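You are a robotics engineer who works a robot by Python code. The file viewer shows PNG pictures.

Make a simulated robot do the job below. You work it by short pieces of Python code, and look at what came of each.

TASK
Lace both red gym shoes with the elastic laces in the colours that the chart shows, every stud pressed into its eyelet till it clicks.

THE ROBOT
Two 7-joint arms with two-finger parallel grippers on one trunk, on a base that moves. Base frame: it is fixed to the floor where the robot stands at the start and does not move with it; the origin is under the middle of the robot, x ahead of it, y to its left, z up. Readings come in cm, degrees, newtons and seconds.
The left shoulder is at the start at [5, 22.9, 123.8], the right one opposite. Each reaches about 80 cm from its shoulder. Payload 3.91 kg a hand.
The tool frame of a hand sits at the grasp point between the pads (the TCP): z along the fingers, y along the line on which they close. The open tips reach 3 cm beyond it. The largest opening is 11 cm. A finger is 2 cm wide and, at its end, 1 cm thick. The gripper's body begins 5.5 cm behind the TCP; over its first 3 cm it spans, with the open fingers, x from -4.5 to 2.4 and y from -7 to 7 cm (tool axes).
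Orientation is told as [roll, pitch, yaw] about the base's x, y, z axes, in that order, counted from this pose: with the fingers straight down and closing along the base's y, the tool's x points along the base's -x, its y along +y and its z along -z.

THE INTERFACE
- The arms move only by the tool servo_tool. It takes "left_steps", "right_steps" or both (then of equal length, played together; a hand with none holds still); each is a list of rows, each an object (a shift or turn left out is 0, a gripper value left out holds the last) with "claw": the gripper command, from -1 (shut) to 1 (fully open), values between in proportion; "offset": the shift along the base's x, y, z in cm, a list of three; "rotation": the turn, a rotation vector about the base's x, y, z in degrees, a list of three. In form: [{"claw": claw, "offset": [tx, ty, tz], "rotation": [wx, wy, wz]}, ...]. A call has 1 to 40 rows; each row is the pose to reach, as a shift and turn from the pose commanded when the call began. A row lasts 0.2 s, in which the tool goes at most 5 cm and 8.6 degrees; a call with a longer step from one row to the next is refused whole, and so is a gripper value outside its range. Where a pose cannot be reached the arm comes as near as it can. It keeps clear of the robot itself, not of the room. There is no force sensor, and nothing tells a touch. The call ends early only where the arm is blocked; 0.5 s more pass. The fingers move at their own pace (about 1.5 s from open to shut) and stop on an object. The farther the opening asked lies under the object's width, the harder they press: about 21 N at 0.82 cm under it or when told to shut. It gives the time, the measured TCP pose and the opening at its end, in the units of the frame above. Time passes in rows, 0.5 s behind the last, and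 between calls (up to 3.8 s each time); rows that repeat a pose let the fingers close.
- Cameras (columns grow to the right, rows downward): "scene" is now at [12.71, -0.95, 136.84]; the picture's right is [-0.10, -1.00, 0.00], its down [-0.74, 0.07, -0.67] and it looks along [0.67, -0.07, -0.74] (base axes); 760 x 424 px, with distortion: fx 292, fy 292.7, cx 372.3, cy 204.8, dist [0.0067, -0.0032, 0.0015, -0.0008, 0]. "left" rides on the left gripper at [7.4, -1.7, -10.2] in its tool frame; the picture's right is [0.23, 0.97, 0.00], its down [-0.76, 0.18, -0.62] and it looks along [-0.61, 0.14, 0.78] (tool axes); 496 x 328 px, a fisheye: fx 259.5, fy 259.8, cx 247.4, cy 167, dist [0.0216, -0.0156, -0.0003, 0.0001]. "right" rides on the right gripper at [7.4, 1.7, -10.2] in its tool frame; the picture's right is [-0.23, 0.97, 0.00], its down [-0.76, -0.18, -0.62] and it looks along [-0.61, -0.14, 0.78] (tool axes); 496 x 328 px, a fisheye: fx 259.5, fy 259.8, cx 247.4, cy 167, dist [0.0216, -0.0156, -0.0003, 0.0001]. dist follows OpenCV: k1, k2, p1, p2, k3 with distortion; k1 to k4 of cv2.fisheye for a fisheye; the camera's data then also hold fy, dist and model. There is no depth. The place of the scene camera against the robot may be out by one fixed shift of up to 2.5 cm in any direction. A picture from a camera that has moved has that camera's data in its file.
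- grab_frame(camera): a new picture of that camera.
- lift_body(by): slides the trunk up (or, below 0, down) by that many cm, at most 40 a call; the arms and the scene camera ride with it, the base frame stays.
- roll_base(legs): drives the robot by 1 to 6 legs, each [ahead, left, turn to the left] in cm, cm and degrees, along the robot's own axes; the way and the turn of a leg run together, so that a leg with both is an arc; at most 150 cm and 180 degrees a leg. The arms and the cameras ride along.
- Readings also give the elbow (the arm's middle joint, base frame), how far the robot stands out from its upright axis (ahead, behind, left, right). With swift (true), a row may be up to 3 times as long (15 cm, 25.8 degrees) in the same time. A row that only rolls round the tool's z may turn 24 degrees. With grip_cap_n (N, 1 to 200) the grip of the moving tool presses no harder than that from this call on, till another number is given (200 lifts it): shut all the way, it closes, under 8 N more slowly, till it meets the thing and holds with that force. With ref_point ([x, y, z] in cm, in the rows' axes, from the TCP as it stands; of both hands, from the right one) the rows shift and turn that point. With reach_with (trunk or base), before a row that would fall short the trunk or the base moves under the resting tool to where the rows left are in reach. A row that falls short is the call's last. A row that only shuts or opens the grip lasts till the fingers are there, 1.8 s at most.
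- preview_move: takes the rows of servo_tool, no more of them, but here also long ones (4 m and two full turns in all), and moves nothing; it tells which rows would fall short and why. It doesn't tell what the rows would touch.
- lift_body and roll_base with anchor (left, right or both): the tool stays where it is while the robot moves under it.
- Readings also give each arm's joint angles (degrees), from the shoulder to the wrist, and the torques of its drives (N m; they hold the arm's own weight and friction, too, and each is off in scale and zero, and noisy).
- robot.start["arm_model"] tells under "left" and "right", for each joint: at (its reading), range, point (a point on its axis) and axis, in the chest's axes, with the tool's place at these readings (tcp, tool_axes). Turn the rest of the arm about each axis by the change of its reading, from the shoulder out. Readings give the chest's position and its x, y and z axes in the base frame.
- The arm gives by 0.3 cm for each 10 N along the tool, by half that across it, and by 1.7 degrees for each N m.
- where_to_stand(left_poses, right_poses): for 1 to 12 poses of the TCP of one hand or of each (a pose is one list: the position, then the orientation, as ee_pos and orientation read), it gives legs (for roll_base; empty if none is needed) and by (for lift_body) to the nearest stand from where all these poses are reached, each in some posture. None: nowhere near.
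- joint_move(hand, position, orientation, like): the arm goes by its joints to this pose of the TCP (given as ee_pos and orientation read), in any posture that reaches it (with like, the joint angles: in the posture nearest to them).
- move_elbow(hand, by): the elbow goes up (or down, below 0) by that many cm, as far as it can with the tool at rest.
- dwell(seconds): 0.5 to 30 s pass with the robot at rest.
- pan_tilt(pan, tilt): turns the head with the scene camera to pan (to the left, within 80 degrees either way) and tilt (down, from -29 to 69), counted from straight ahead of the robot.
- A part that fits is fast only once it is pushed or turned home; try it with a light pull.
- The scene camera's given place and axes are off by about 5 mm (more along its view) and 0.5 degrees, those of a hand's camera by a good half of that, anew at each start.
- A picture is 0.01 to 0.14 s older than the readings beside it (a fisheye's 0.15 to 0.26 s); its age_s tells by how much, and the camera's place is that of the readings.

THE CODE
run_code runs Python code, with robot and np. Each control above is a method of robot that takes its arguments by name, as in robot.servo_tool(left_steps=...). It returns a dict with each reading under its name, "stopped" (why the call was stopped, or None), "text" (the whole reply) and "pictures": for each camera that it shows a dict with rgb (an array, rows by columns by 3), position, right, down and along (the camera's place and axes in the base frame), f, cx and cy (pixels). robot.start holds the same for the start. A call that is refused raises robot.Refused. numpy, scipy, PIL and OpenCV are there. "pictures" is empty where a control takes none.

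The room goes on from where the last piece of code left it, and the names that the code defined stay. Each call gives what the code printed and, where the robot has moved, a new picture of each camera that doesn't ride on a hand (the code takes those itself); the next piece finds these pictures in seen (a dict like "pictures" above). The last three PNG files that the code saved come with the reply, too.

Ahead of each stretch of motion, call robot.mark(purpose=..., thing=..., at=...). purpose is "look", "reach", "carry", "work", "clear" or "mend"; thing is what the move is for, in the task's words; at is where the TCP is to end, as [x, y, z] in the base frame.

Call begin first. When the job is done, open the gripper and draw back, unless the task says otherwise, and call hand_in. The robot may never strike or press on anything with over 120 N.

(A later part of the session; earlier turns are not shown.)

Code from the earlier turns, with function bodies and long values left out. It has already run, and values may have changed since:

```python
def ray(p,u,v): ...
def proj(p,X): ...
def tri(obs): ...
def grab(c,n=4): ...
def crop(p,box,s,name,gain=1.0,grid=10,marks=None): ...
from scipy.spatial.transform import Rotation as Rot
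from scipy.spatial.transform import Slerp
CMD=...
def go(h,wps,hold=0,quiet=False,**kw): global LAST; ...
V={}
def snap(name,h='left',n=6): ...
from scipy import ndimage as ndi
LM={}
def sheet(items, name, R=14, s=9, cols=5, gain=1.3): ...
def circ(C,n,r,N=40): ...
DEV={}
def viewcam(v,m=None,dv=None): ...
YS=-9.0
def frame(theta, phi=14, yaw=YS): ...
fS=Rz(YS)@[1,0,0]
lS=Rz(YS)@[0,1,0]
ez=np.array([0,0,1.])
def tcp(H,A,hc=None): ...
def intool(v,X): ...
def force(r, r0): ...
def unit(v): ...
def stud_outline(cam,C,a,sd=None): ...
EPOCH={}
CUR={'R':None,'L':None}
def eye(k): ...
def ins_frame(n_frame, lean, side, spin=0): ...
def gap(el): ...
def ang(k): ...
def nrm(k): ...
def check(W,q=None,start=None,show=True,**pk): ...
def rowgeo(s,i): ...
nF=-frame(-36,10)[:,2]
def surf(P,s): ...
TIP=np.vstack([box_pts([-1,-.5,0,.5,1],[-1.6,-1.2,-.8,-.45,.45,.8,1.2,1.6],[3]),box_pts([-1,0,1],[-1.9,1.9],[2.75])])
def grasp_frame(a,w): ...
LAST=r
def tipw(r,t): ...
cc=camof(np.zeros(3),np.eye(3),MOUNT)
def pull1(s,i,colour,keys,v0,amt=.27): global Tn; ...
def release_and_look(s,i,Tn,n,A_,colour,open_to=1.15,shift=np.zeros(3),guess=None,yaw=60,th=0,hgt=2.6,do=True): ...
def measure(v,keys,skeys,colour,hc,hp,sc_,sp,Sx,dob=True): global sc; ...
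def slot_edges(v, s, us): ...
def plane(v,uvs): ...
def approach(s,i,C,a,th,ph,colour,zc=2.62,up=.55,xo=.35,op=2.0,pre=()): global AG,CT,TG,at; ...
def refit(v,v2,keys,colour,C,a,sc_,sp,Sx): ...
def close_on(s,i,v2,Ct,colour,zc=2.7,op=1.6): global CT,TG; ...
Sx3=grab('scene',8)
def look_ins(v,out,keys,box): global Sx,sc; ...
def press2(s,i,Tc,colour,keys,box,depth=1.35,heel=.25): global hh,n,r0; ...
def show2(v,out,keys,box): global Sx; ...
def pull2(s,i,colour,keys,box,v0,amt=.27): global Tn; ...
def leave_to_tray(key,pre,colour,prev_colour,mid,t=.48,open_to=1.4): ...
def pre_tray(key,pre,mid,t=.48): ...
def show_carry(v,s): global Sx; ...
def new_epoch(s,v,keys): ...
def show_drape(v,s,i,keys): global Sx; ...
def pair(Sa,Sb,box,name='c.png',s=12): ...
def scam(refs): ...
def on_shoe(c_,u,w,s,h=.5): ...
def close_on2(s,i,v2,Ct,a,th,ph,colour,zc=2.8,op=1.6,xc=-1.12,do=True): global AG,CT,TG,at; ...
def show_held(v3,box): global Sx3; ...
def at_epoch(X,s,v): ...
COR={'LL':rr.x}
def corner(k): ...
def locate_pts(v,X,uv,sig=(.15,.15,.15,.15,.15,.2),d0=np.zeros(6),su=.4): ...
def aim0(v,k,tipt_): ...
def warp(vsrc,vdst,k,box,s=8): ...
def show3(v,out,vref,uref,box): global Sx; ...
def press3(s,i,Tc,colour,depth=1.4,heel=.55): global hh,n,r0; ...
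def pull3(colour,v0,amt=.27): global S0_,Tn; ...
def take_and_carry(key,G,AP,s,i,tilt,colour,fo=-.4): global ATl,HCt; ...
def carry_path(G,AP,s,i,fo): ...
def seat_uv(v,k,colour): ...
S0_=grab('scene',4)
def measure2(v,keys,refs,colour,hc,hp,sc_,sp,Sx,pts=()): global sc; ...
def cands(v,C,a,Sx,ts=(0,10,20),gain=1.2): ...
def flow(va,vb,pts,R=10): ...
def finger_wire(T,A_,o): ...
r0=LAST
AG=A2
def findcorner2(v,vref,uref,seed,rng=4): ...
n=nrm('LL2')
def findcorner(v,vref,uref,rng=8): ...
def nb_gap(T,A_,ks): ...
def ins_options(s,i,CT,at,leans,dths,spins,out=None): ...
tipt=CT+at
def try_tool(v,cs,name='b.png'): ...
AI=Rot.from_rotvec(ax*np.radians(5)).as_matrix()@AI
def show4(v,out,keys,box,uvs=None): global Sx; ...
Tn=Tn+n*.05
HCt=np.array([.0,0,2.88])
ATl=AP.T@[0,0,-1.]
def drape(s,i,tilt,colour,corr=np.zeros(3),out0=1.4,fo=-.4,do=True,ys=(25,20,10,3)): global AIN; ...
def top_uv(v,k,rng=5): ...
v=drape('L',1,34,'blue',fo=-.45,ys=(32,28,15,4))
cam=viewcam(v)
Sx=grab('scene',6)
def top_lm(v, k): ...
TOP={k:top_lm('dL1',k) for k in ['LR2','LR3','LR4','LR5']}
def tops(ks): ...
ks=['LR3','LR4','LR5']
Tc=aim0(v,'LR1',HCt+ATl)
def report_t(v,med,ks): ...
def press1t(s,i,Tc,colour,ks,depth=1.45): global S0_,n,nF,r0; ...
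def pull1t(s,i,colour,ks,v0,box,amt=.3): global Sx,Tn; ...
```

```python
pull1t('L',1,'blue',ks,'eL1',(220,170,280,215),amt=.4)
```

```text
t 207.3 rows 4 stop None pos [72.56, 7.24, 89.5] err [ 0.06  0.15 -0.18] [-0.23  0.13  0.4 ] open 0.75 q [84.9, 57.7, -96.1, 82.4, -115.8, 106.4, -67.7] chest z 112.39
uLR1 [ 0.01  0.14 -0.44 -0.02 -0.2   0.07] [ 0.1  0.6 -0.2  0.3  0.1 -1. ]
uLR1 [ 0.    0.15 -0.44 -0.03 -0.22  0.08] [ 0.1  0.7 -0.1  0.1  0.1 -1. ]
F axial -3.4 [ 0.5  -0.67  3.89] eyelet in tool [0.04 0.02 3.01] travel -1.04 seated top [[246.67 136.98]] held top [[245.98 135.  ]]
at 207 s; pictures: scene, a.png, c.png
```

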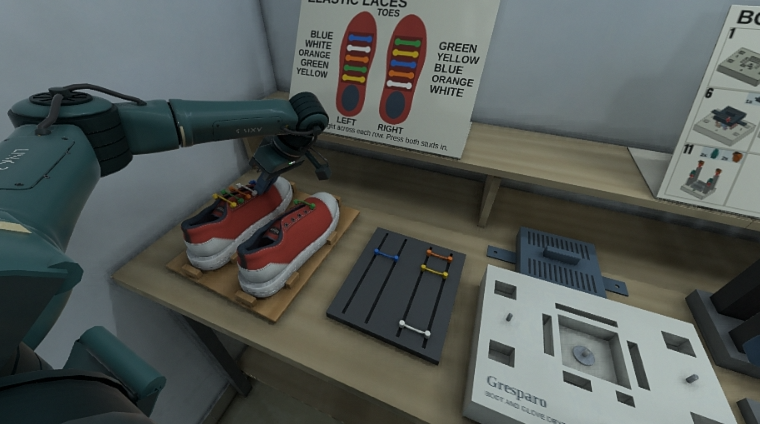

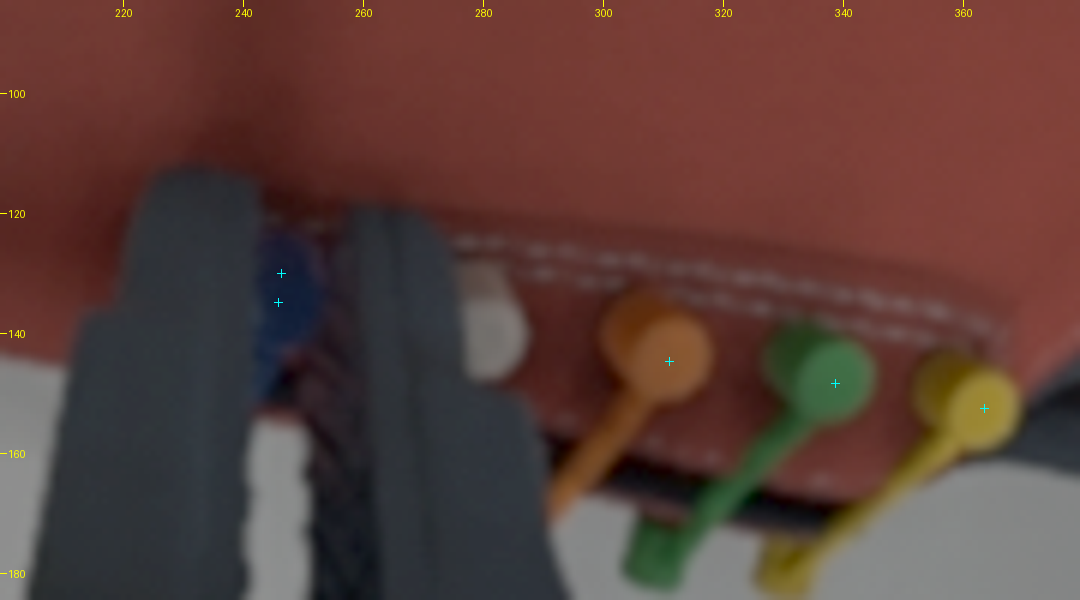

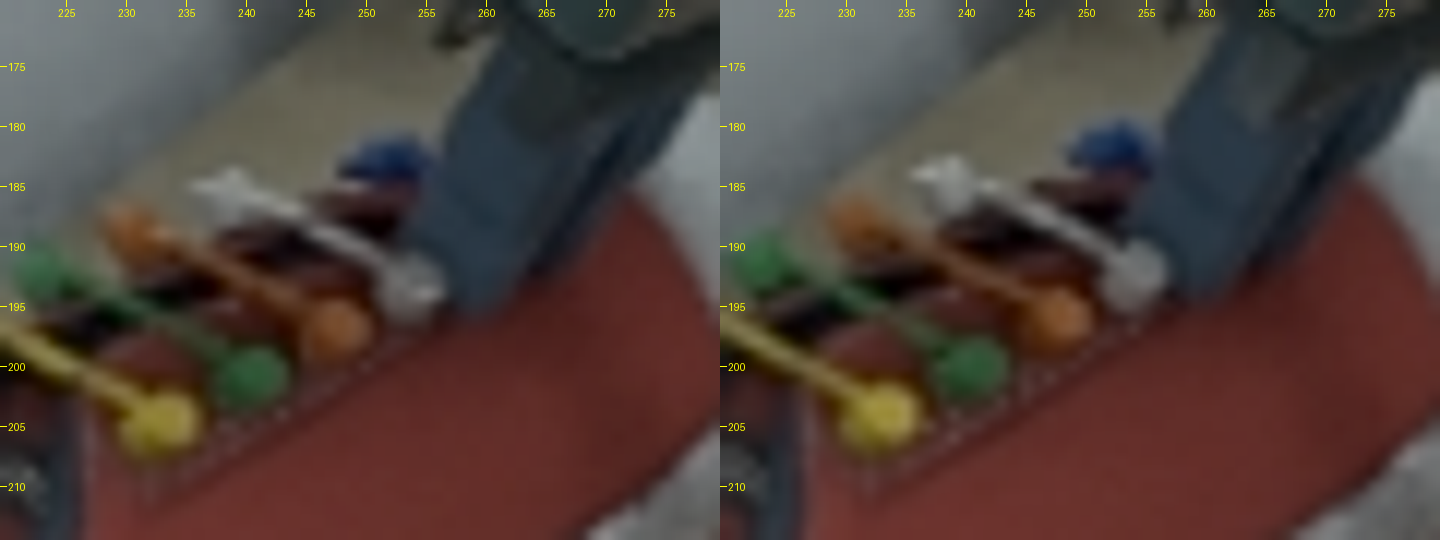

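```python
c_=scam([('LR4',240.3,200.2),('LR3',247.4,196.1)])
med,out,sg,rid=rowgeo('L',1)
g,e=on_shoe(c_,252.4,182.2,'L',.55);print(g,e,(g-rid)@fS,(g-rid)@lS)
g=rid+fS*1.4+lS*1.0+ez*.05;print(g,proj(c_,g))
release_and_look('L',1,Tn+n*.2,n,AIN,'blue',shift=fS*.1-AIN[:,2]*.4+ez*.2,guess=g,yaw=65,th=10,do=False)
```

```text
[73.04 11.07 87.84] -0.0023727822155621414 0.5389790024319591 0.3999473572063925
[73.98 11.52 87.51] [[253.41 180.71]]
13 {'wall': 7.0, 'shoe': 8.0, 'shelf': 3.5, 'box': 9.0, 'elbow': 11.8, 'ikerr': 0.0} [ 82.  58. -79.  47. -88. 102. -32.]
at 207 s; pictures: none, as the robot has not moved
```

```python
g=rid+fS*1.1+lS*.9+ez*.05
v=release_and_look('L',1,Tn+n*.2,n,AIN,'blue',shift=fS*.1-AIN[:,2]*.4+ez*.2,guess=g,yaw=65,th=8)
Sx=grab('scene',8);crop(Sx,(228,165,283,205),17,'c.png',1.3,grid=5)
```

```text
13 {'wall': 7.7, 'shoe': 8.0, 'shelf': 3.8, 'box': 9.0, 'elbow': 11.4, 'ikerr': 0.0} [ 82.  60. -79.  51. -89. 102. -30.]
t 211.9 rows 15 stop None pos [75.7, 11.5, 92.77] err [0.08 0.03 0.03] [-0.15  0.21  0.3 ] open 2.44 q [82.4, 59.4, -77.7, 50.3, -89.5, 102.8, -30.1] chest z 112.39
at 212 s; pictures: scene, a.png, c.png
```

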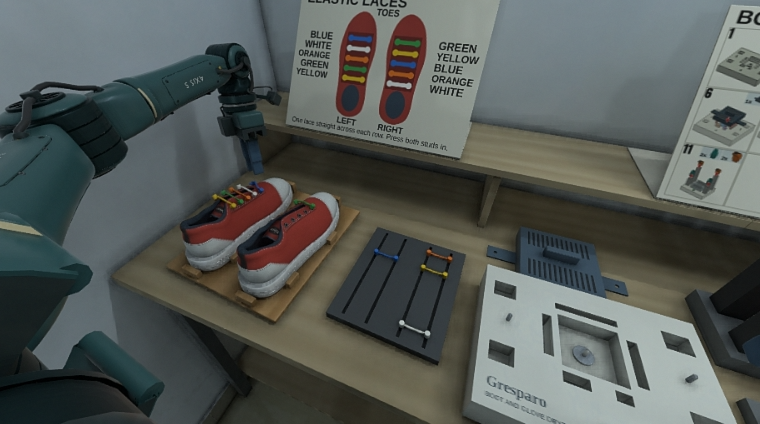

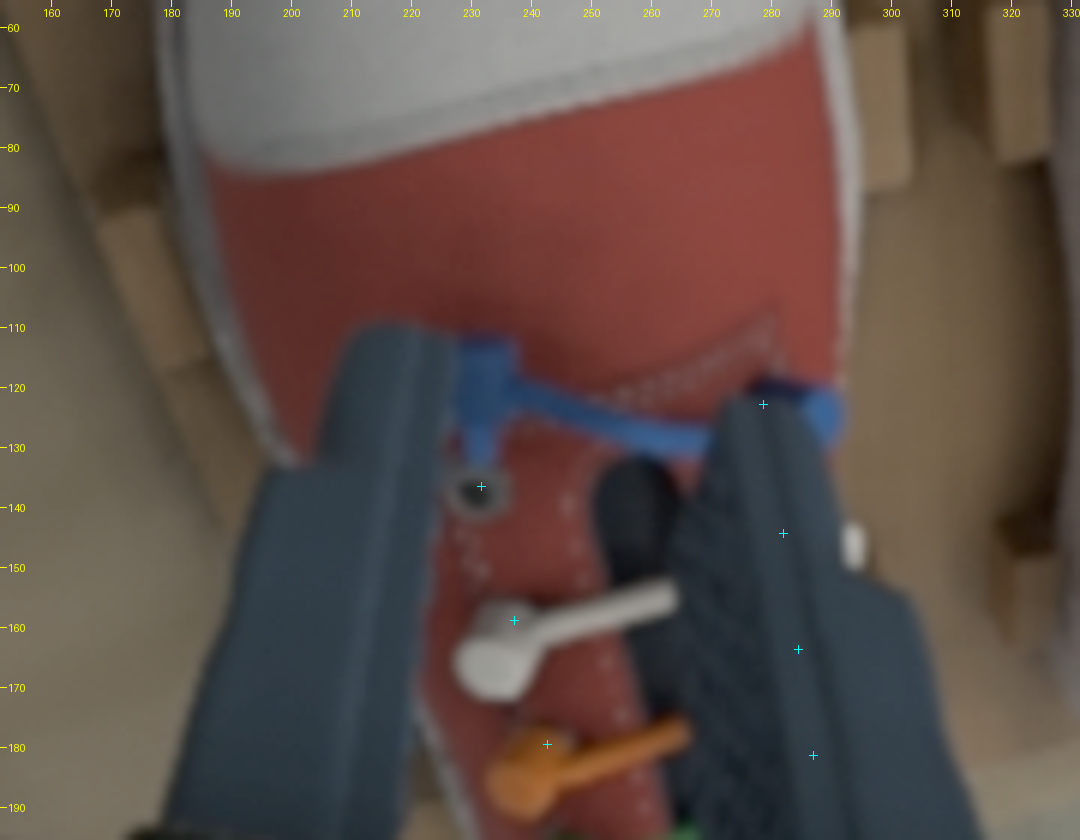

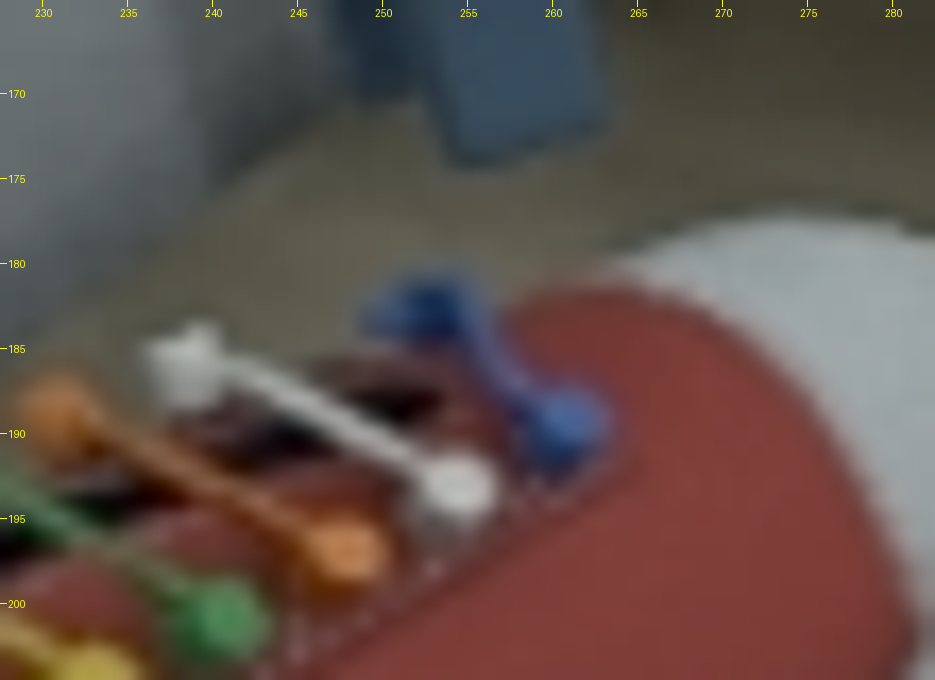

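```python
SP=[(253.0,182.5),(249.4,183.2)]
C,a=measure2(v,['LL1'],[('LR4',240.3,200.9),('LR3',247.4,196.9)],'blue',(231.3,119.0),(231.7,132.0),SP[0],SP[1],Sx)
cs_=cands(v,C,a,Sx,ts=(0,10,20),gain=1.5)
crop(V[v],(214,100,258,145),20,'b.png',1.4,grid=5)
```

```text
{'R': 'R3', 'L': 'L11'} [ 0.   -0.15 -0.   -0.01  0.   -0.1 ] [-0.    0.02  0.    0.    0.   -0.  ]
tri [74.22 11.97 86.97] [0.07, 0.07] pin [73.4  12.29 87.29] [0.09, 0.09] len 0.94 [-0.88  0.34  0.34] over surf [0.18]
0 [-0.75  0.32  0.58] elev 36
10 [-0.84  0.34  0.43] elev 26
20 [-0.9   0.34  0.27] elev 16
at 212 s; pictures: a.png, b.png
```

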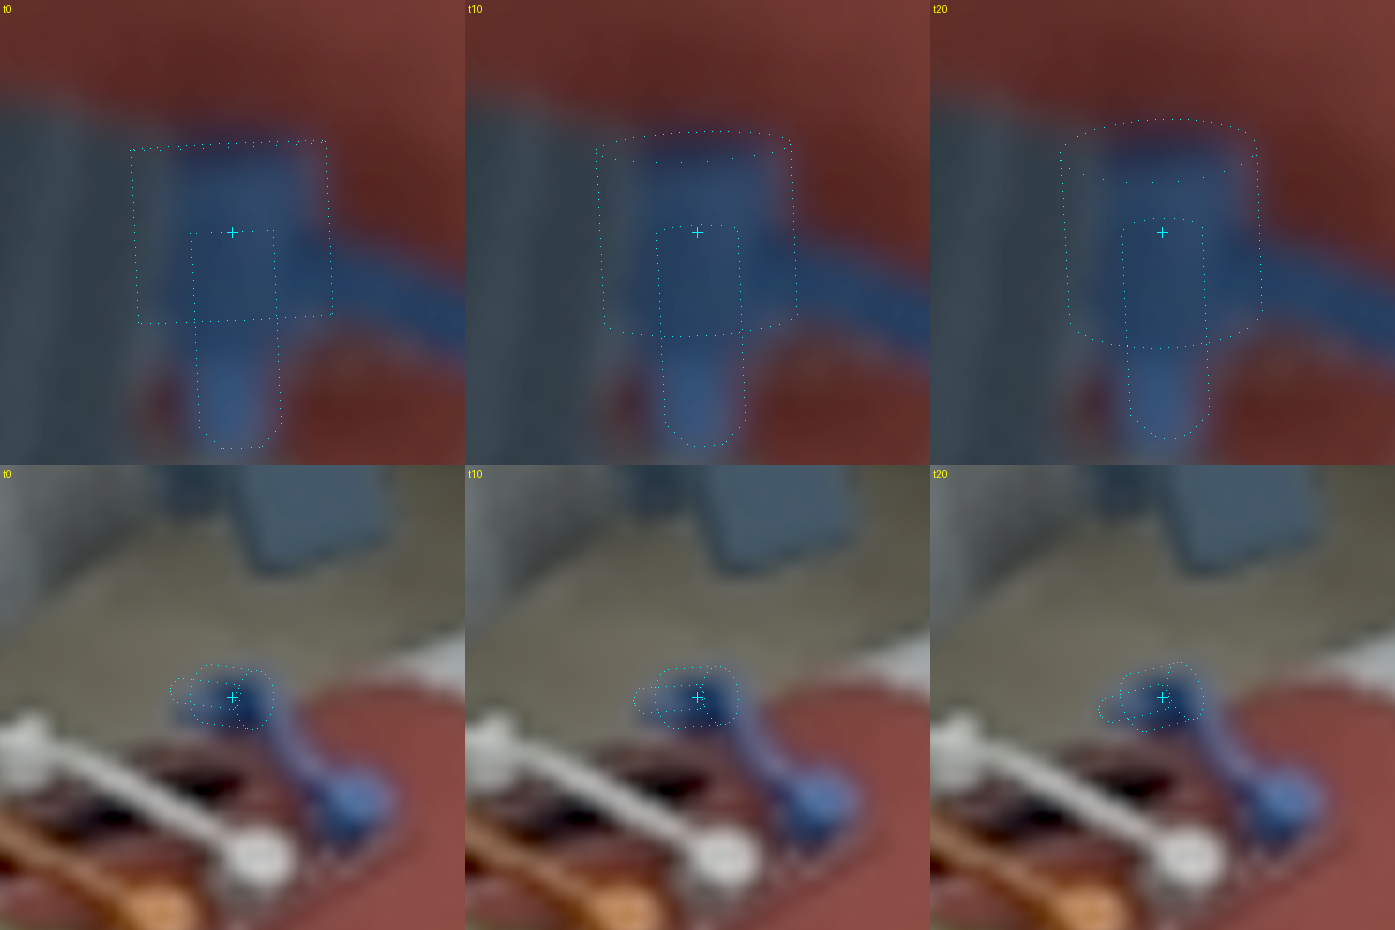

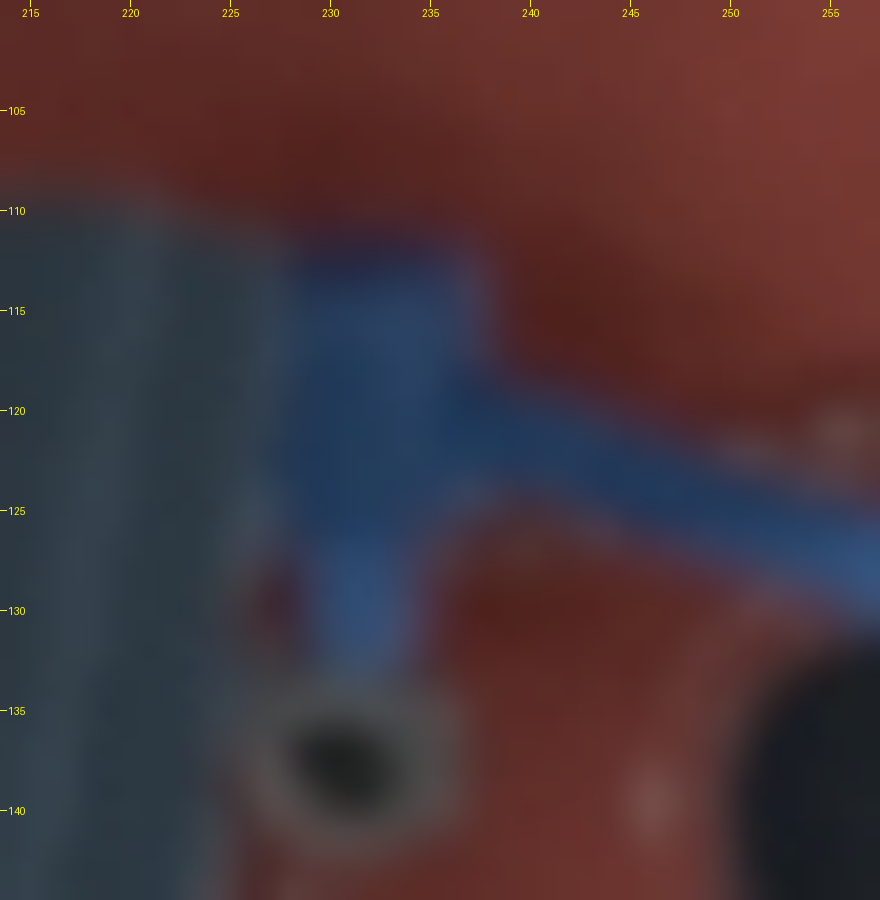

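```python
print(corner('LL'),surf(corner('LL'),'L'))
cam=viewcam(v);o,d=ray(cam,231.2,119.6);C=o+d*((87.05-o[2])/d[2]);a=unit([-.875,.34,.34]);print(C)
for th,ph in [(12,14),(12,18),(12,22),(18,16),(6,20)]:
    A_=grasp_frame(a,-frame(th,ph)[:,2]);T1=C-A_@[-1.48,0,3.4];print(th,ph,(A_.T@a),end=' ');check([(T1-A_[:,2]*.8,A_,2),(T1,A_,2)])
```

```text
[73.8 12.9 86.3] [86.28]
[74.18 12.04 87.05]
12 14 [-0.99  0.   -0.15] 4 {'wall': 6.0, 'shoe': 8.8, 'shelf': 2.3, 'box': 9.0, 'elbow': 12.3, 'ikerr': 0.0} [ 80.  51. -79.  32. -89. 104. -24.]
12 18 [-1.    0.   -0.08] 4 {'wall': 6.0, 'shoe': 9.4, 'shelf': 1.4, 'box': 9.0, 'elbow': 12.8, 'ikerr': 0.05} [ 82.  43. -80.  17. -92. 107. -32.]
12 22 [-1.    0.   -0.01] 4 {'wall': 6.1, 'shoe': 9.8, 'shelf': 0.5, 'box': 9.0, 'elbow': 13.4, 'ikerr': 1.86} [ 82.  45. -83.  23. -89. 109. -28.]
18 16 [-0.99  0.   -0.13] 4 {'wall': 4.6, 'shoe': 9.7, 'shelf': 2.0, 'box': 9.0, 'elbow': 12.8, 'ikerr': 0.63} [ 82.  42. -79.  11. -88. 108. -35.]
6 20 [-1.   -0.   -0.03] 4 {'wall': 7.7, 'shoe': 9.3, 'shelf': 0.9, 'box': 9.0, 'elbow': 12.8, 'ikerr': 0.0} [ 82.  44. -82.  25. -94. 107. -28.]
at 212 s; pictures: none, as the robot has not moved
```

```python
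v2=approach('L',1,C,a,12,15.5,'blue',zc=2.7,up=.65,xo=.3)
Sx2=grab('scene',8);crop(Sx2,(235,165,280,200),22,'c.png',1.3,grid=5)
cam=viewcam(v2);crop(V[v2],(200,100,290,190),11,'a.png',1.6,grid=10,marks=proj(cam,[eye('L'+c_+'%d'%j) for j in range(1,6) for c_ in'LR']+[C,C+a,corner('LL')]))
```

```text
tip gap at grasp (open) -0.07 at [-0.99  0.   -0.12]
5 {'wall': 6.0, 'shoe': 8.9, 'shelf': 2.0, 'box': 9.0, 'elbow': 12.2, 'ikerr': 0.0} [ 81.  49. -79.  28. -89. 105. -26.]
t 213.4 rows 7 stop None pos [76.4, 12.28, 89.85] err [-0.07  0.15 -0.03] [-0.35 -0.01  0.14] open 1.98 q [81.3, 48.9, -78.9, 27.9, -89.5, 105.5, -26.4] chest z 112.39
at 213 s; pictures: scene, c.png, a.png
```

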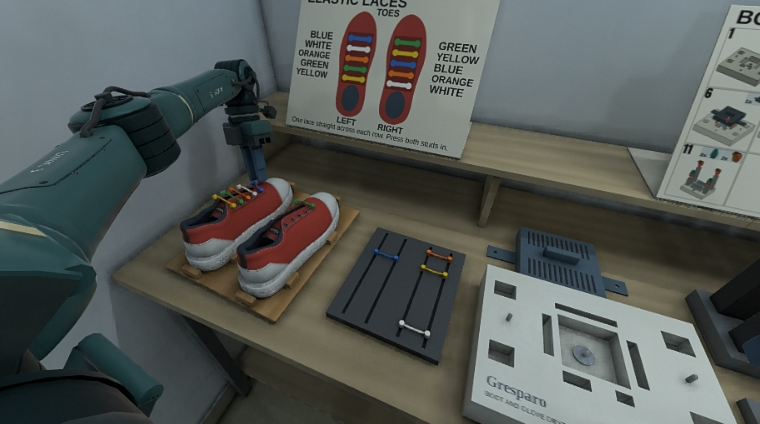

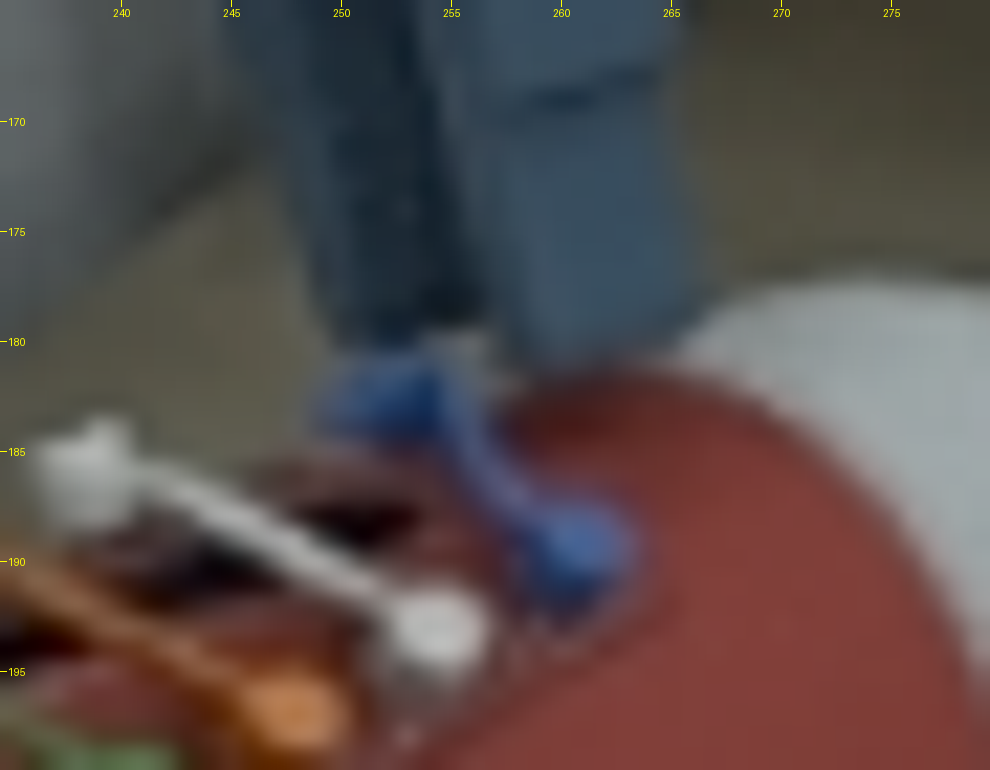

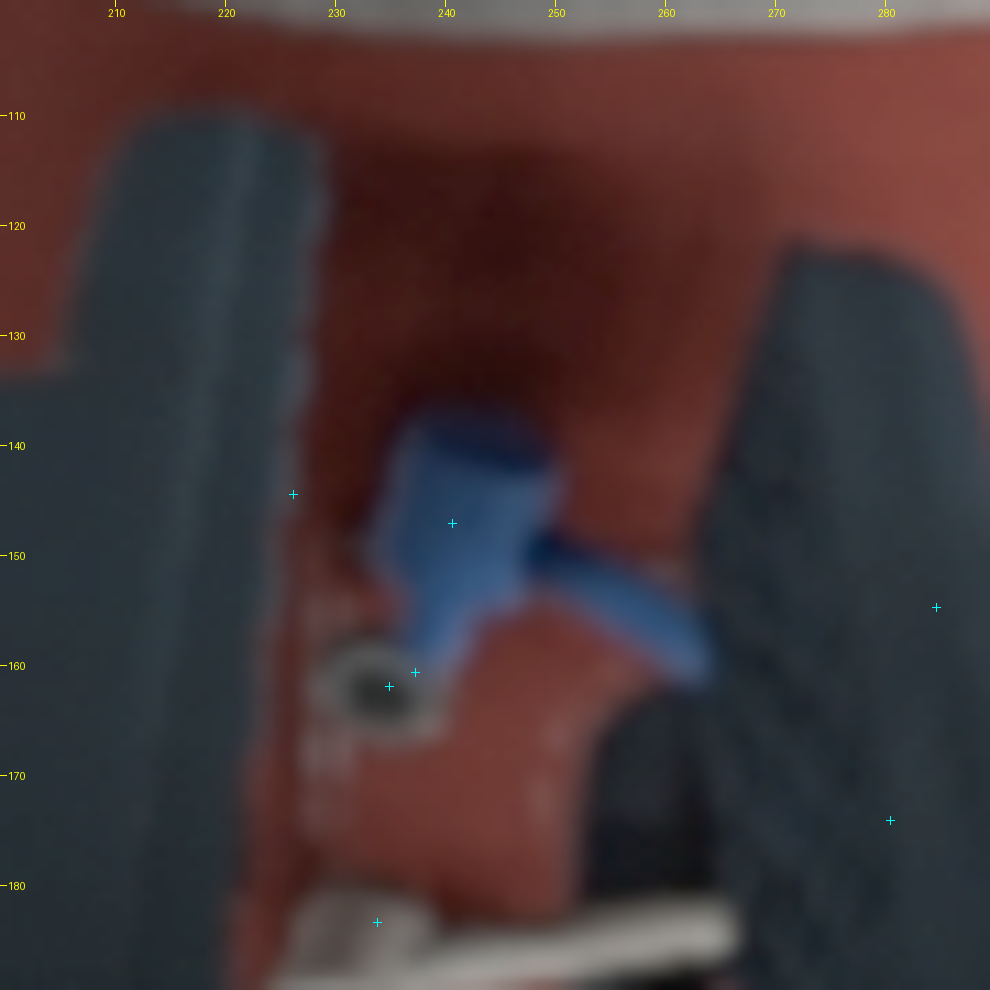

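```python
locate_pts(v2,[eye('LL1')],[(234.4,162.3)])
C2,e=tri([(viewcam(v),231.2,119.4),(viewcam(v2),241.7,146.6)]);print(C2,e,C2[2]-surf(C2,'L'))
sc=scam([('LR4',240.3,200.9),('LR3',247.4,196.9),('LR2',254.0,193.7)])
C3,e=tri([(viewcam(v),231.2,119.4),(viewcam(v2),241.7,146.6),(sc,252.8,182.5)]);print(C3,e)
a=unit([-.87,.33,.37])
its=[(V[x],x,proj(viewcam(x),C2)[0],stud_outline(viewcam(x),C2,a)) for x in (v,v2)]+[(Sx2,'scene',proj(sc,C2)[0]+[4,0],stud_outline(sc,C2,a)+[proj(sc,P) for P in finger_wire(V[v2]['cmd'][0]+DEV[v2][:3],V[v2]['cmd'][1],1.0)])]
sheet(its,'a.png',R=15,s=15,cols=3,gain=1.6);print(intool(v2,C2),intool(v2,C3))
```

```text
gL1 [ 0.01 -0.04 -0.02 -0.   -0.    0.  ] [ 0. -0.]
[74.28 11.98 87.12] [0.05, 0.05] [0.35]
[74.22 11.97 87.03] [0.08, 0.03, 0.05]
[-1.36  0.02  3.25] [-1.4   0.03  3.36]
at 213 s; pictures: a.png
```

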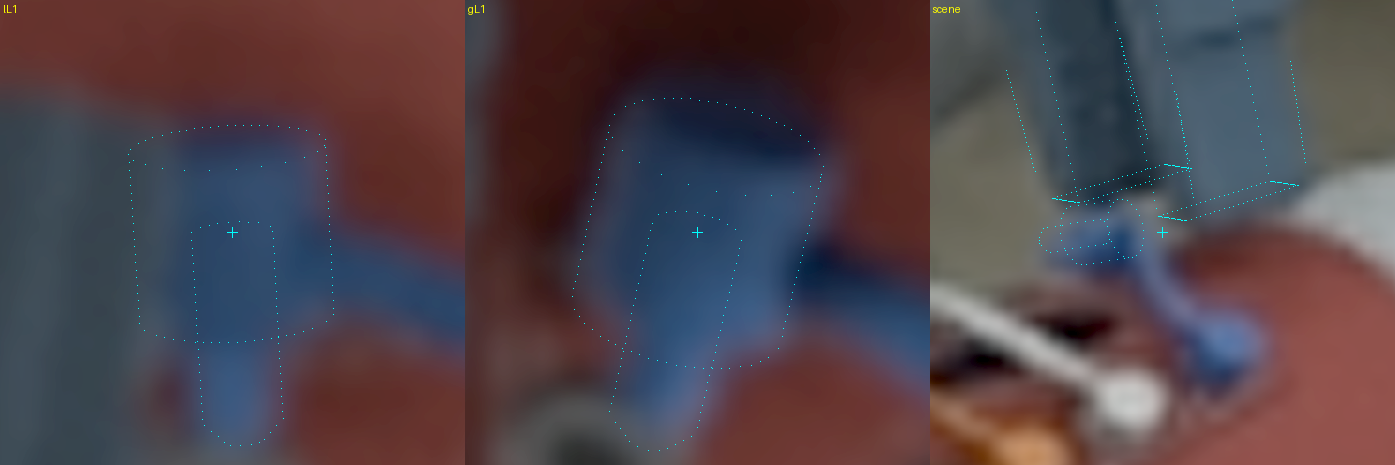

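```python
v3=close_on2('L',1,v2,[-1.33,.03,3.25],a,12,15.5,'blue',zc=2.75,xc=-1.13);show_held(v3,(236,168,271,198))
```

```text
tip gap 0.05 [-1.    0.45  3.  ] tip gap 0.0 [1.   0.45 3.  ] at [-0.99 -0.   -0.15] gamma 99 turn 1.0
t 215.1 rows 6 stop None pos [76.15, 12.18, 89.53] err [0.01 0.08 0.07] [-0.05 -0.03 -0.11] open 0.76 q [80.6, 49.9, -78.8, 30.0, -89.3, 105.1, -24.8] chest z 112.39
force [ 0.15  0.1  -0.17]
at 215 s; pictures: scene, c.png, a.png
```

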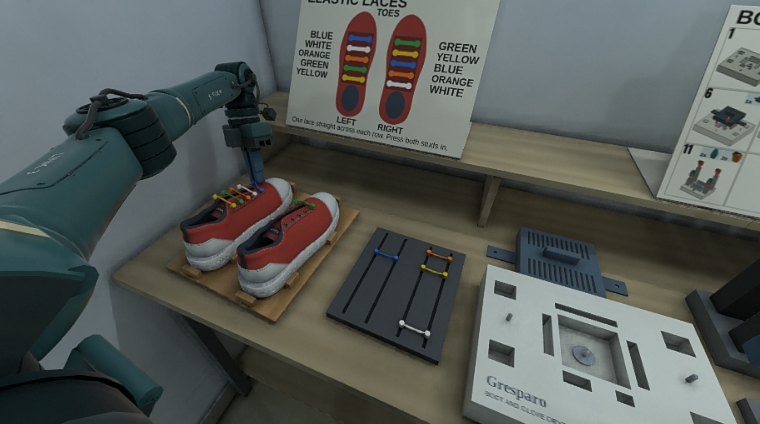

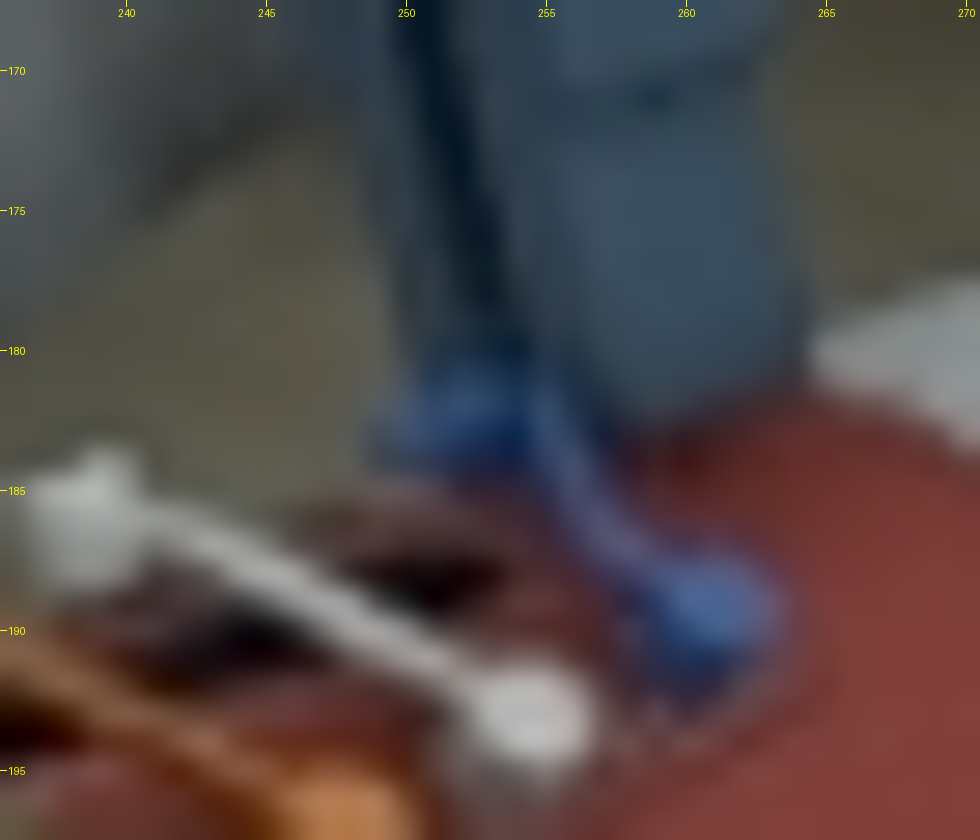

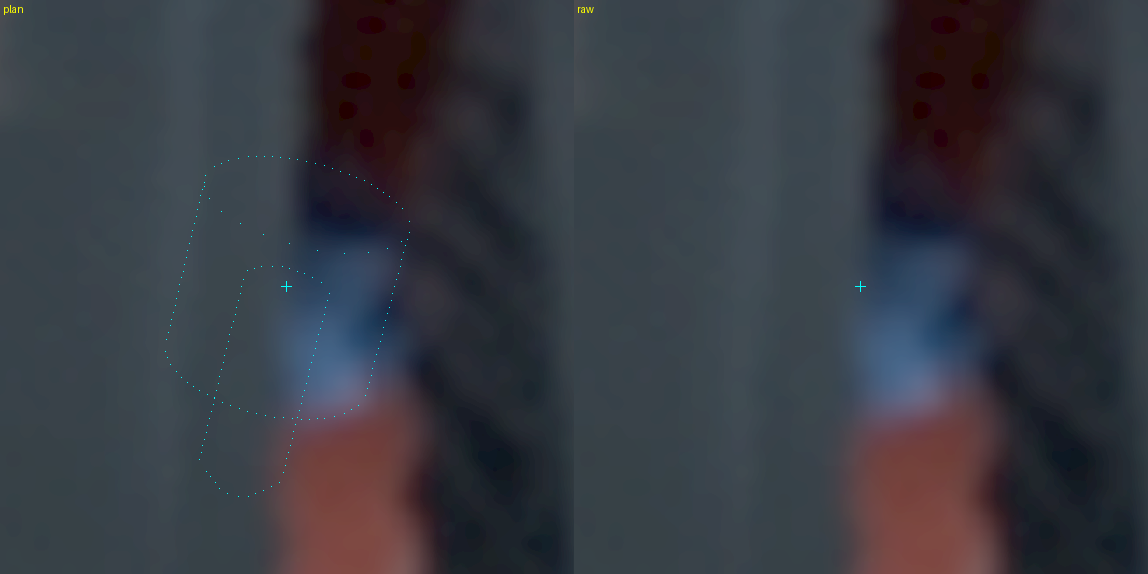

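```python
CT=np.array([-1.15,0,2.8]);at=unit([-.99,.02,-.15])
ins_options('L',1,CT,at,[66,69,72],[2],[12,18,24])
def stand_up(s,i,CT,at,colour,lean=62,dth=7,spin=5,h_end=.4,yoff=0,do=True,side=-1):
    global AI,tipt
    med,out,sg,rid=rowgeo(s,i);th,ph=ang(out);E=eye(out);n=nrm(out)
    AI=ins_frame(frame(th-sg*dth,ph),lean,-1,sg*spin);tipt=CT+at*1.0
    T0,A0=CMD['left'][:2];tip0=T0+A0@tipt;sl=Slerp([0,1],Rot.from_matrix([A0,AI]))
    up=unit(-A0[:,2]+n);nst=int(np.ceil(np.degrees(Rot.from_matrix(AI@A0.T).magnitude())/7.5));W=[(T0+up*.35,A0,None)]
    for t in np.linspace(0,1,nst+1)[1:]:
        A_=sl(t).as_matrix();tp=(tip0+up*.35)*(1-t)+(E+n*h_end+AI[:,1]*yoff)*t+n*.15*np.sin(np.pi*t);W.append((tp-A_@tipt,A_,None))
    r1=eye(med)+nrm(med)*.47;ks=[out[:2]+str(j) for j in range(i+1,6)]
    print('off axis %.0f'%np.degrees(np.arccos(-(AI@at)@n)),'head to head',[round(float(np.linalg.norm(w[0]+w[1]@CT-r1)),1) for w in W[::3]+W[-1:]],'tip gap',min(((TIP@w[1].T+w[0])[:,2]-surf(TIP@w[1].T+w[0],s)).min() for w in W).round(2),'neighbour',round(float(min(nb_gap(w[0],w[1],ks) for w in W[nst//2:])),2))
    check(W,wmax=8.4)
    if not do: return
    robot.mark(purpose='carry',thing=colour+' lace, second stud',at=W[-1][0].tolist())
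    r=go('left',W,hold=2,wmax=8.4);print('elbow gap',gap(r['left_elbow']),r['left_elbow'])
    v='i'+s+str(i);snap(v);EPOCH[v]=dict(CUR);return v
stand_up('L',1,CT,at,'blue',lean=69,dth=2,spin=22,h_end=.42,yoff=-.2,do=False)
```

```text
lean 66 dth 2 spin 12 off 32 wall 6.9 shoe 0.7 tip 0.61 neighbour 0.42
lean 66 dth 2 spin 18 off 32 wall 7.8 shoe 0.9 tip 0.60 neighbour 0.40
lean 66 dth 2 spin 24 off 32 wall 8.5 shoe 0.8 tip 0.60 neighbour 0.37
lean 69 dth 2 spin 12 off 29 wall 7.3 shoe 0.4 tip 0.62 neighbour 0.34
lean 69 dth 2 spin 18 off 29 wall 8.1 shoe 0.5 tip 0.62 neighbour 0.32
lean 69 dth 2 spin 24 off 29 wall 8.9 shoe 0.5 tip 0.61 neighbour 0.30
lean 72 dth 2 spin 12 off 26 wall 7.6 shoe 0.0 tip 0.64 neighbour 0.26
lean 72 dth 2 spin 18 off 26 wall 8.5 shoe 0.1 tip 0.63 neighbour 0.24
lean 72 dth 2 spin 24 off 26 wall 9.4 shoe 0.2 tip 0.63 neighbour 0.22
off axis 29 head to head [4.1, 4.5, 4.7, 4.9, 4.9] tip gap 0.38 neighbour 1.25
11 {'wall': 5.7, 'shoe': 0.8, 'shelf': 2.5, 'box': 9.0, 'elbow': 4.6, 'ikerr': 0.0} [  60.   97.  -81.  108. -129.   32.   74.]
at 215 s; pictures: none, as the robot has not moved
```

```python
def look5(v4,out,box,refs=None):
    global Sx
    DEV[v4]=np.r_[np.array(LAST['left_ee_pos'])-CMD['left'][0],0,0,0]*.5
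    cam=viewcam(v4);Sx=grab('scene',8);crop(Sx,box,22,'c.png',1.5,grid=5)
    crop(V[v4],(190,85,320,190),7,'a.png',1.6,grid=10,marks=list(proj(cam,[eye(out[:2]+'%d'%j) for j in range(1,6)])))
    sheet([(V[v4],'plan',proj(cc,CT)[0]+[0,8],stud_outline(cc,CT,at)+[proj(cam,circ(eye(out),nrm(out),r_,30)) for r_ in (.24,.42)]),(V[v4],'raw',proj(cc,CT)[0]+[0,8],[])],'b.png',R=20,s=15,cols=2,gain=1.9)
v4=stand_up('L',1,CT,at,'blue',lean=68,dth=2,spin=18,h_end=.42,yoff=-.2);look5(v4,'LL1',(226,168,268,200))
```

```text
off axis 30 head to head [4.1, 4.4, 4.7, 4.9, 4.9] tip gap 0.38 neighbour 1.29
11 {'wall': 5.5, 'shoe': 1.0, 'shelf': 2.5, 'box': 9.0, 'elbow': 4.6, 'ikerr': 0.0} [  59.   98.  -80.  106. -122.   27.   66.]
t 217.8 rows 13 stop None pos [72.21, 13.88, 90.6] err [-0.02  0.03  0.06] [-0.54 -0.06 -0.36] open 0.76 q [62.3, 98.5, -82.2, 105.8, -119.4, 27.5, 63.5] chest z 112.5
elbow gap 4.405799999999992 [31.1, 22.1, 113.96]
at 218 s; pictures: scene, c.png, a.png, b.png
```

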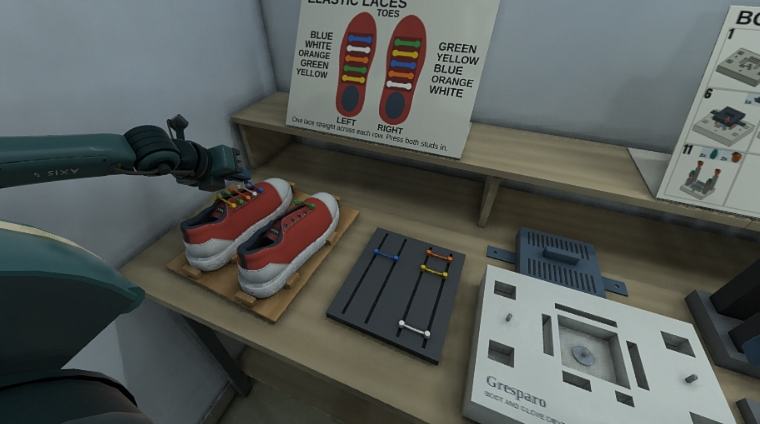

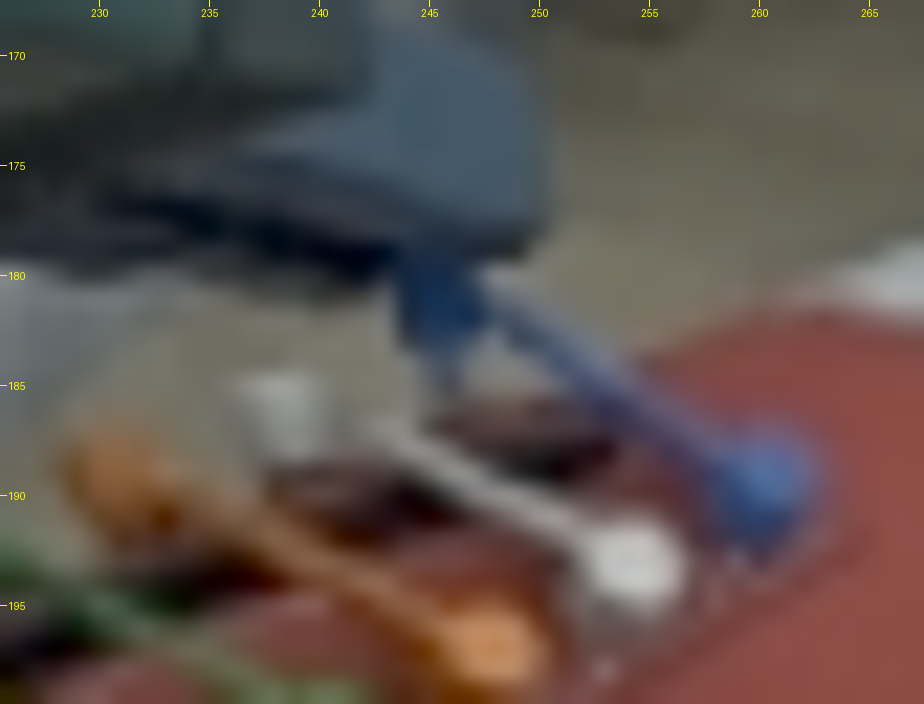

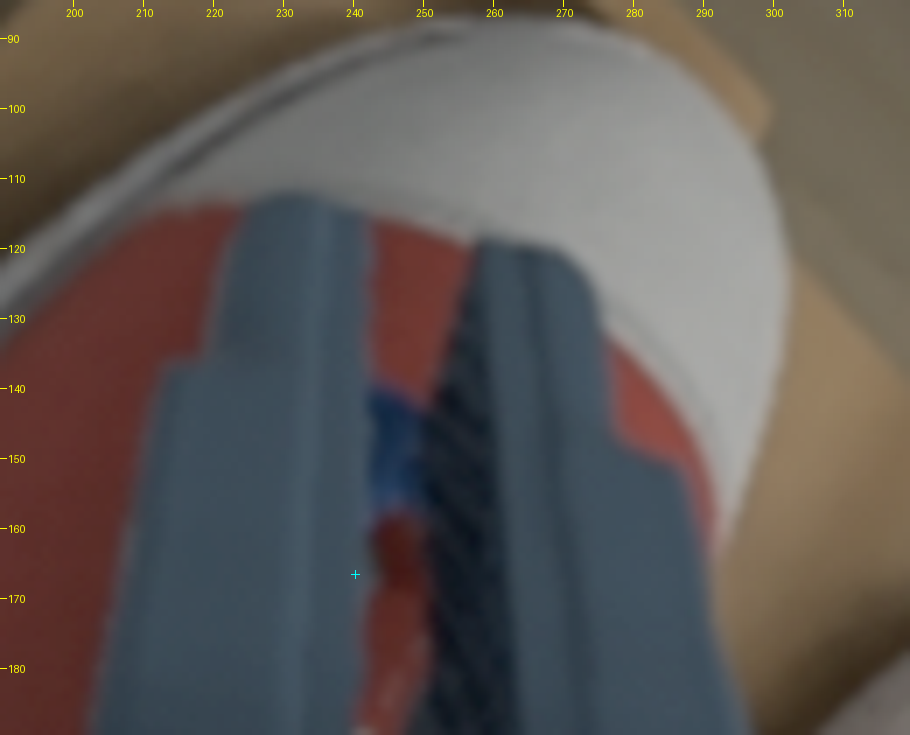

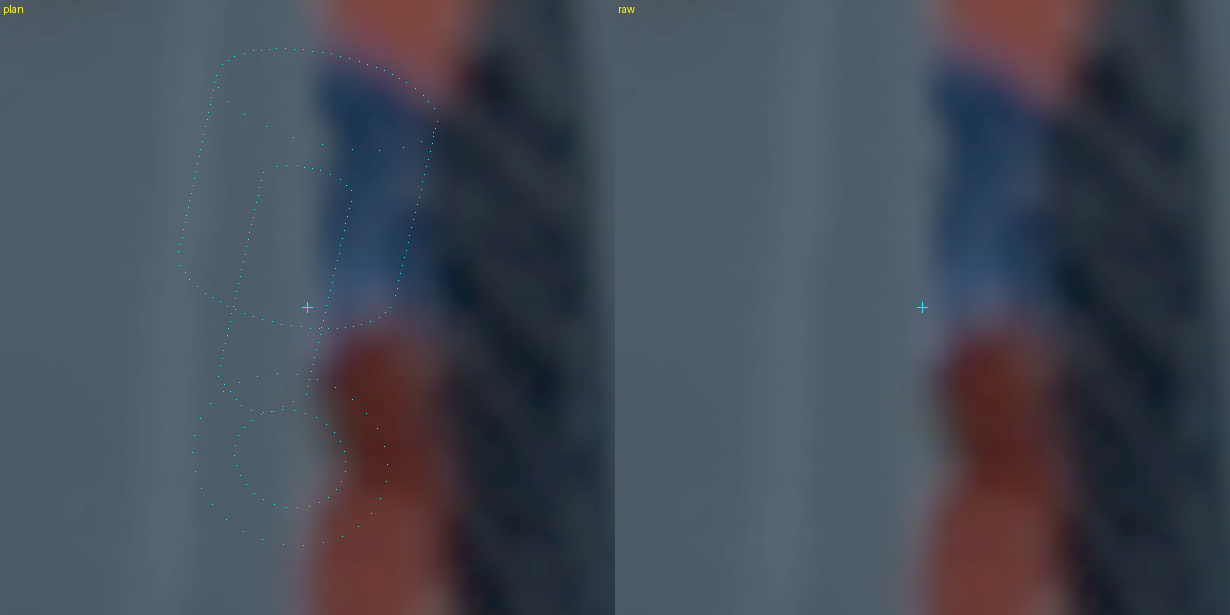

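```python
locate_pts(v4,[eye('LL1')],[(238.5,166.4)],d0=DEV[v4].copy());n=nrm('LL1')
aim0(v4,'LL1',CT+at*.81-AI.T@n*.19)
sc=scam([('LR3',247.3,197.0),('LR2',254.0,193.7),('LR1',260.2,189.7)]);d=DEV[v4];Cw=CMD['left'][0]+d[:3]+AI@CT
sheet([(Sx,'plan',proj(sc,Cw)[0],stud_outline(sc,Cw,AI@at)+[proj(sc,circ(eye('LL1'),n,.41,40))]+stud_outline(sc,eye('LL2')+nrm('LL2')*.47,-nrm('LL2'))),(Sx,'raw',proj(sc,Cw)[0],[])],'b.png',R=11,s=27,cols=2,gain=1.4)
```

```text
iL1 [ 0.03 -0.08  0.08 -0.01 -0.   -0.  ] [0.1 0. ]
LL1 eyelet in tool [-2.56  0.13  2.83] tip above 0.44 sideways [-0.03  0.09 -0.07]
at 218 s; pictures: b.png
```

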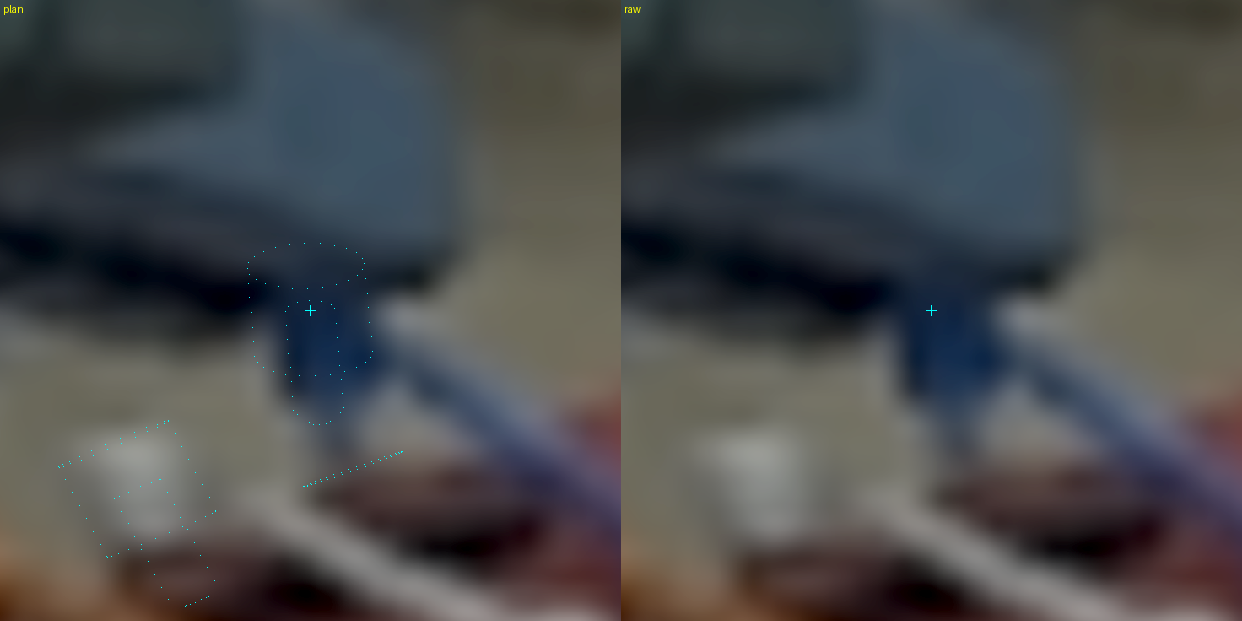

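```python
T_=CMD['left'][0]+d[:3]
sc3=scam([('LR3',247.4,196.9),('LR2',254.0,193.7),('LR1',260.4,189.7)]);T3=V[v3]['cmd'][0]+DEV[v2][:3]
sheet([(Sx,'fingers',proj(sc,Cw)[0],[proj(sc,P) for P in finger_wire(T_,AI,.38)]),(Sx3,'at grasp',np.array([255.,180]),[proj(sc3,P) for P in finger_wire(T3,AG,.38)]+stud_outline(sc3,T3+AG@CT,AG@at))],'b.png',R=12,s=27,cols=2,gain=1.7)
print(proj(sc,[eye(k)+nrm(k)*.5 for k in ['LR3','LR2','LR1','LL3','LL2']]))
crop(V[v4],(230,135,262,180),24,'a.png',2.2,grid=5)
print(force(LAST,LOGR) if 'LOGR' in globals() else '')
```

```text
[[247.27 197.26]
 [253.97 193.44]
 [260.26 189.7 ]
 [230.87 189.19]
 [238.35 186.4 ]]
at 218 s; pictures: b.png, a.png
```

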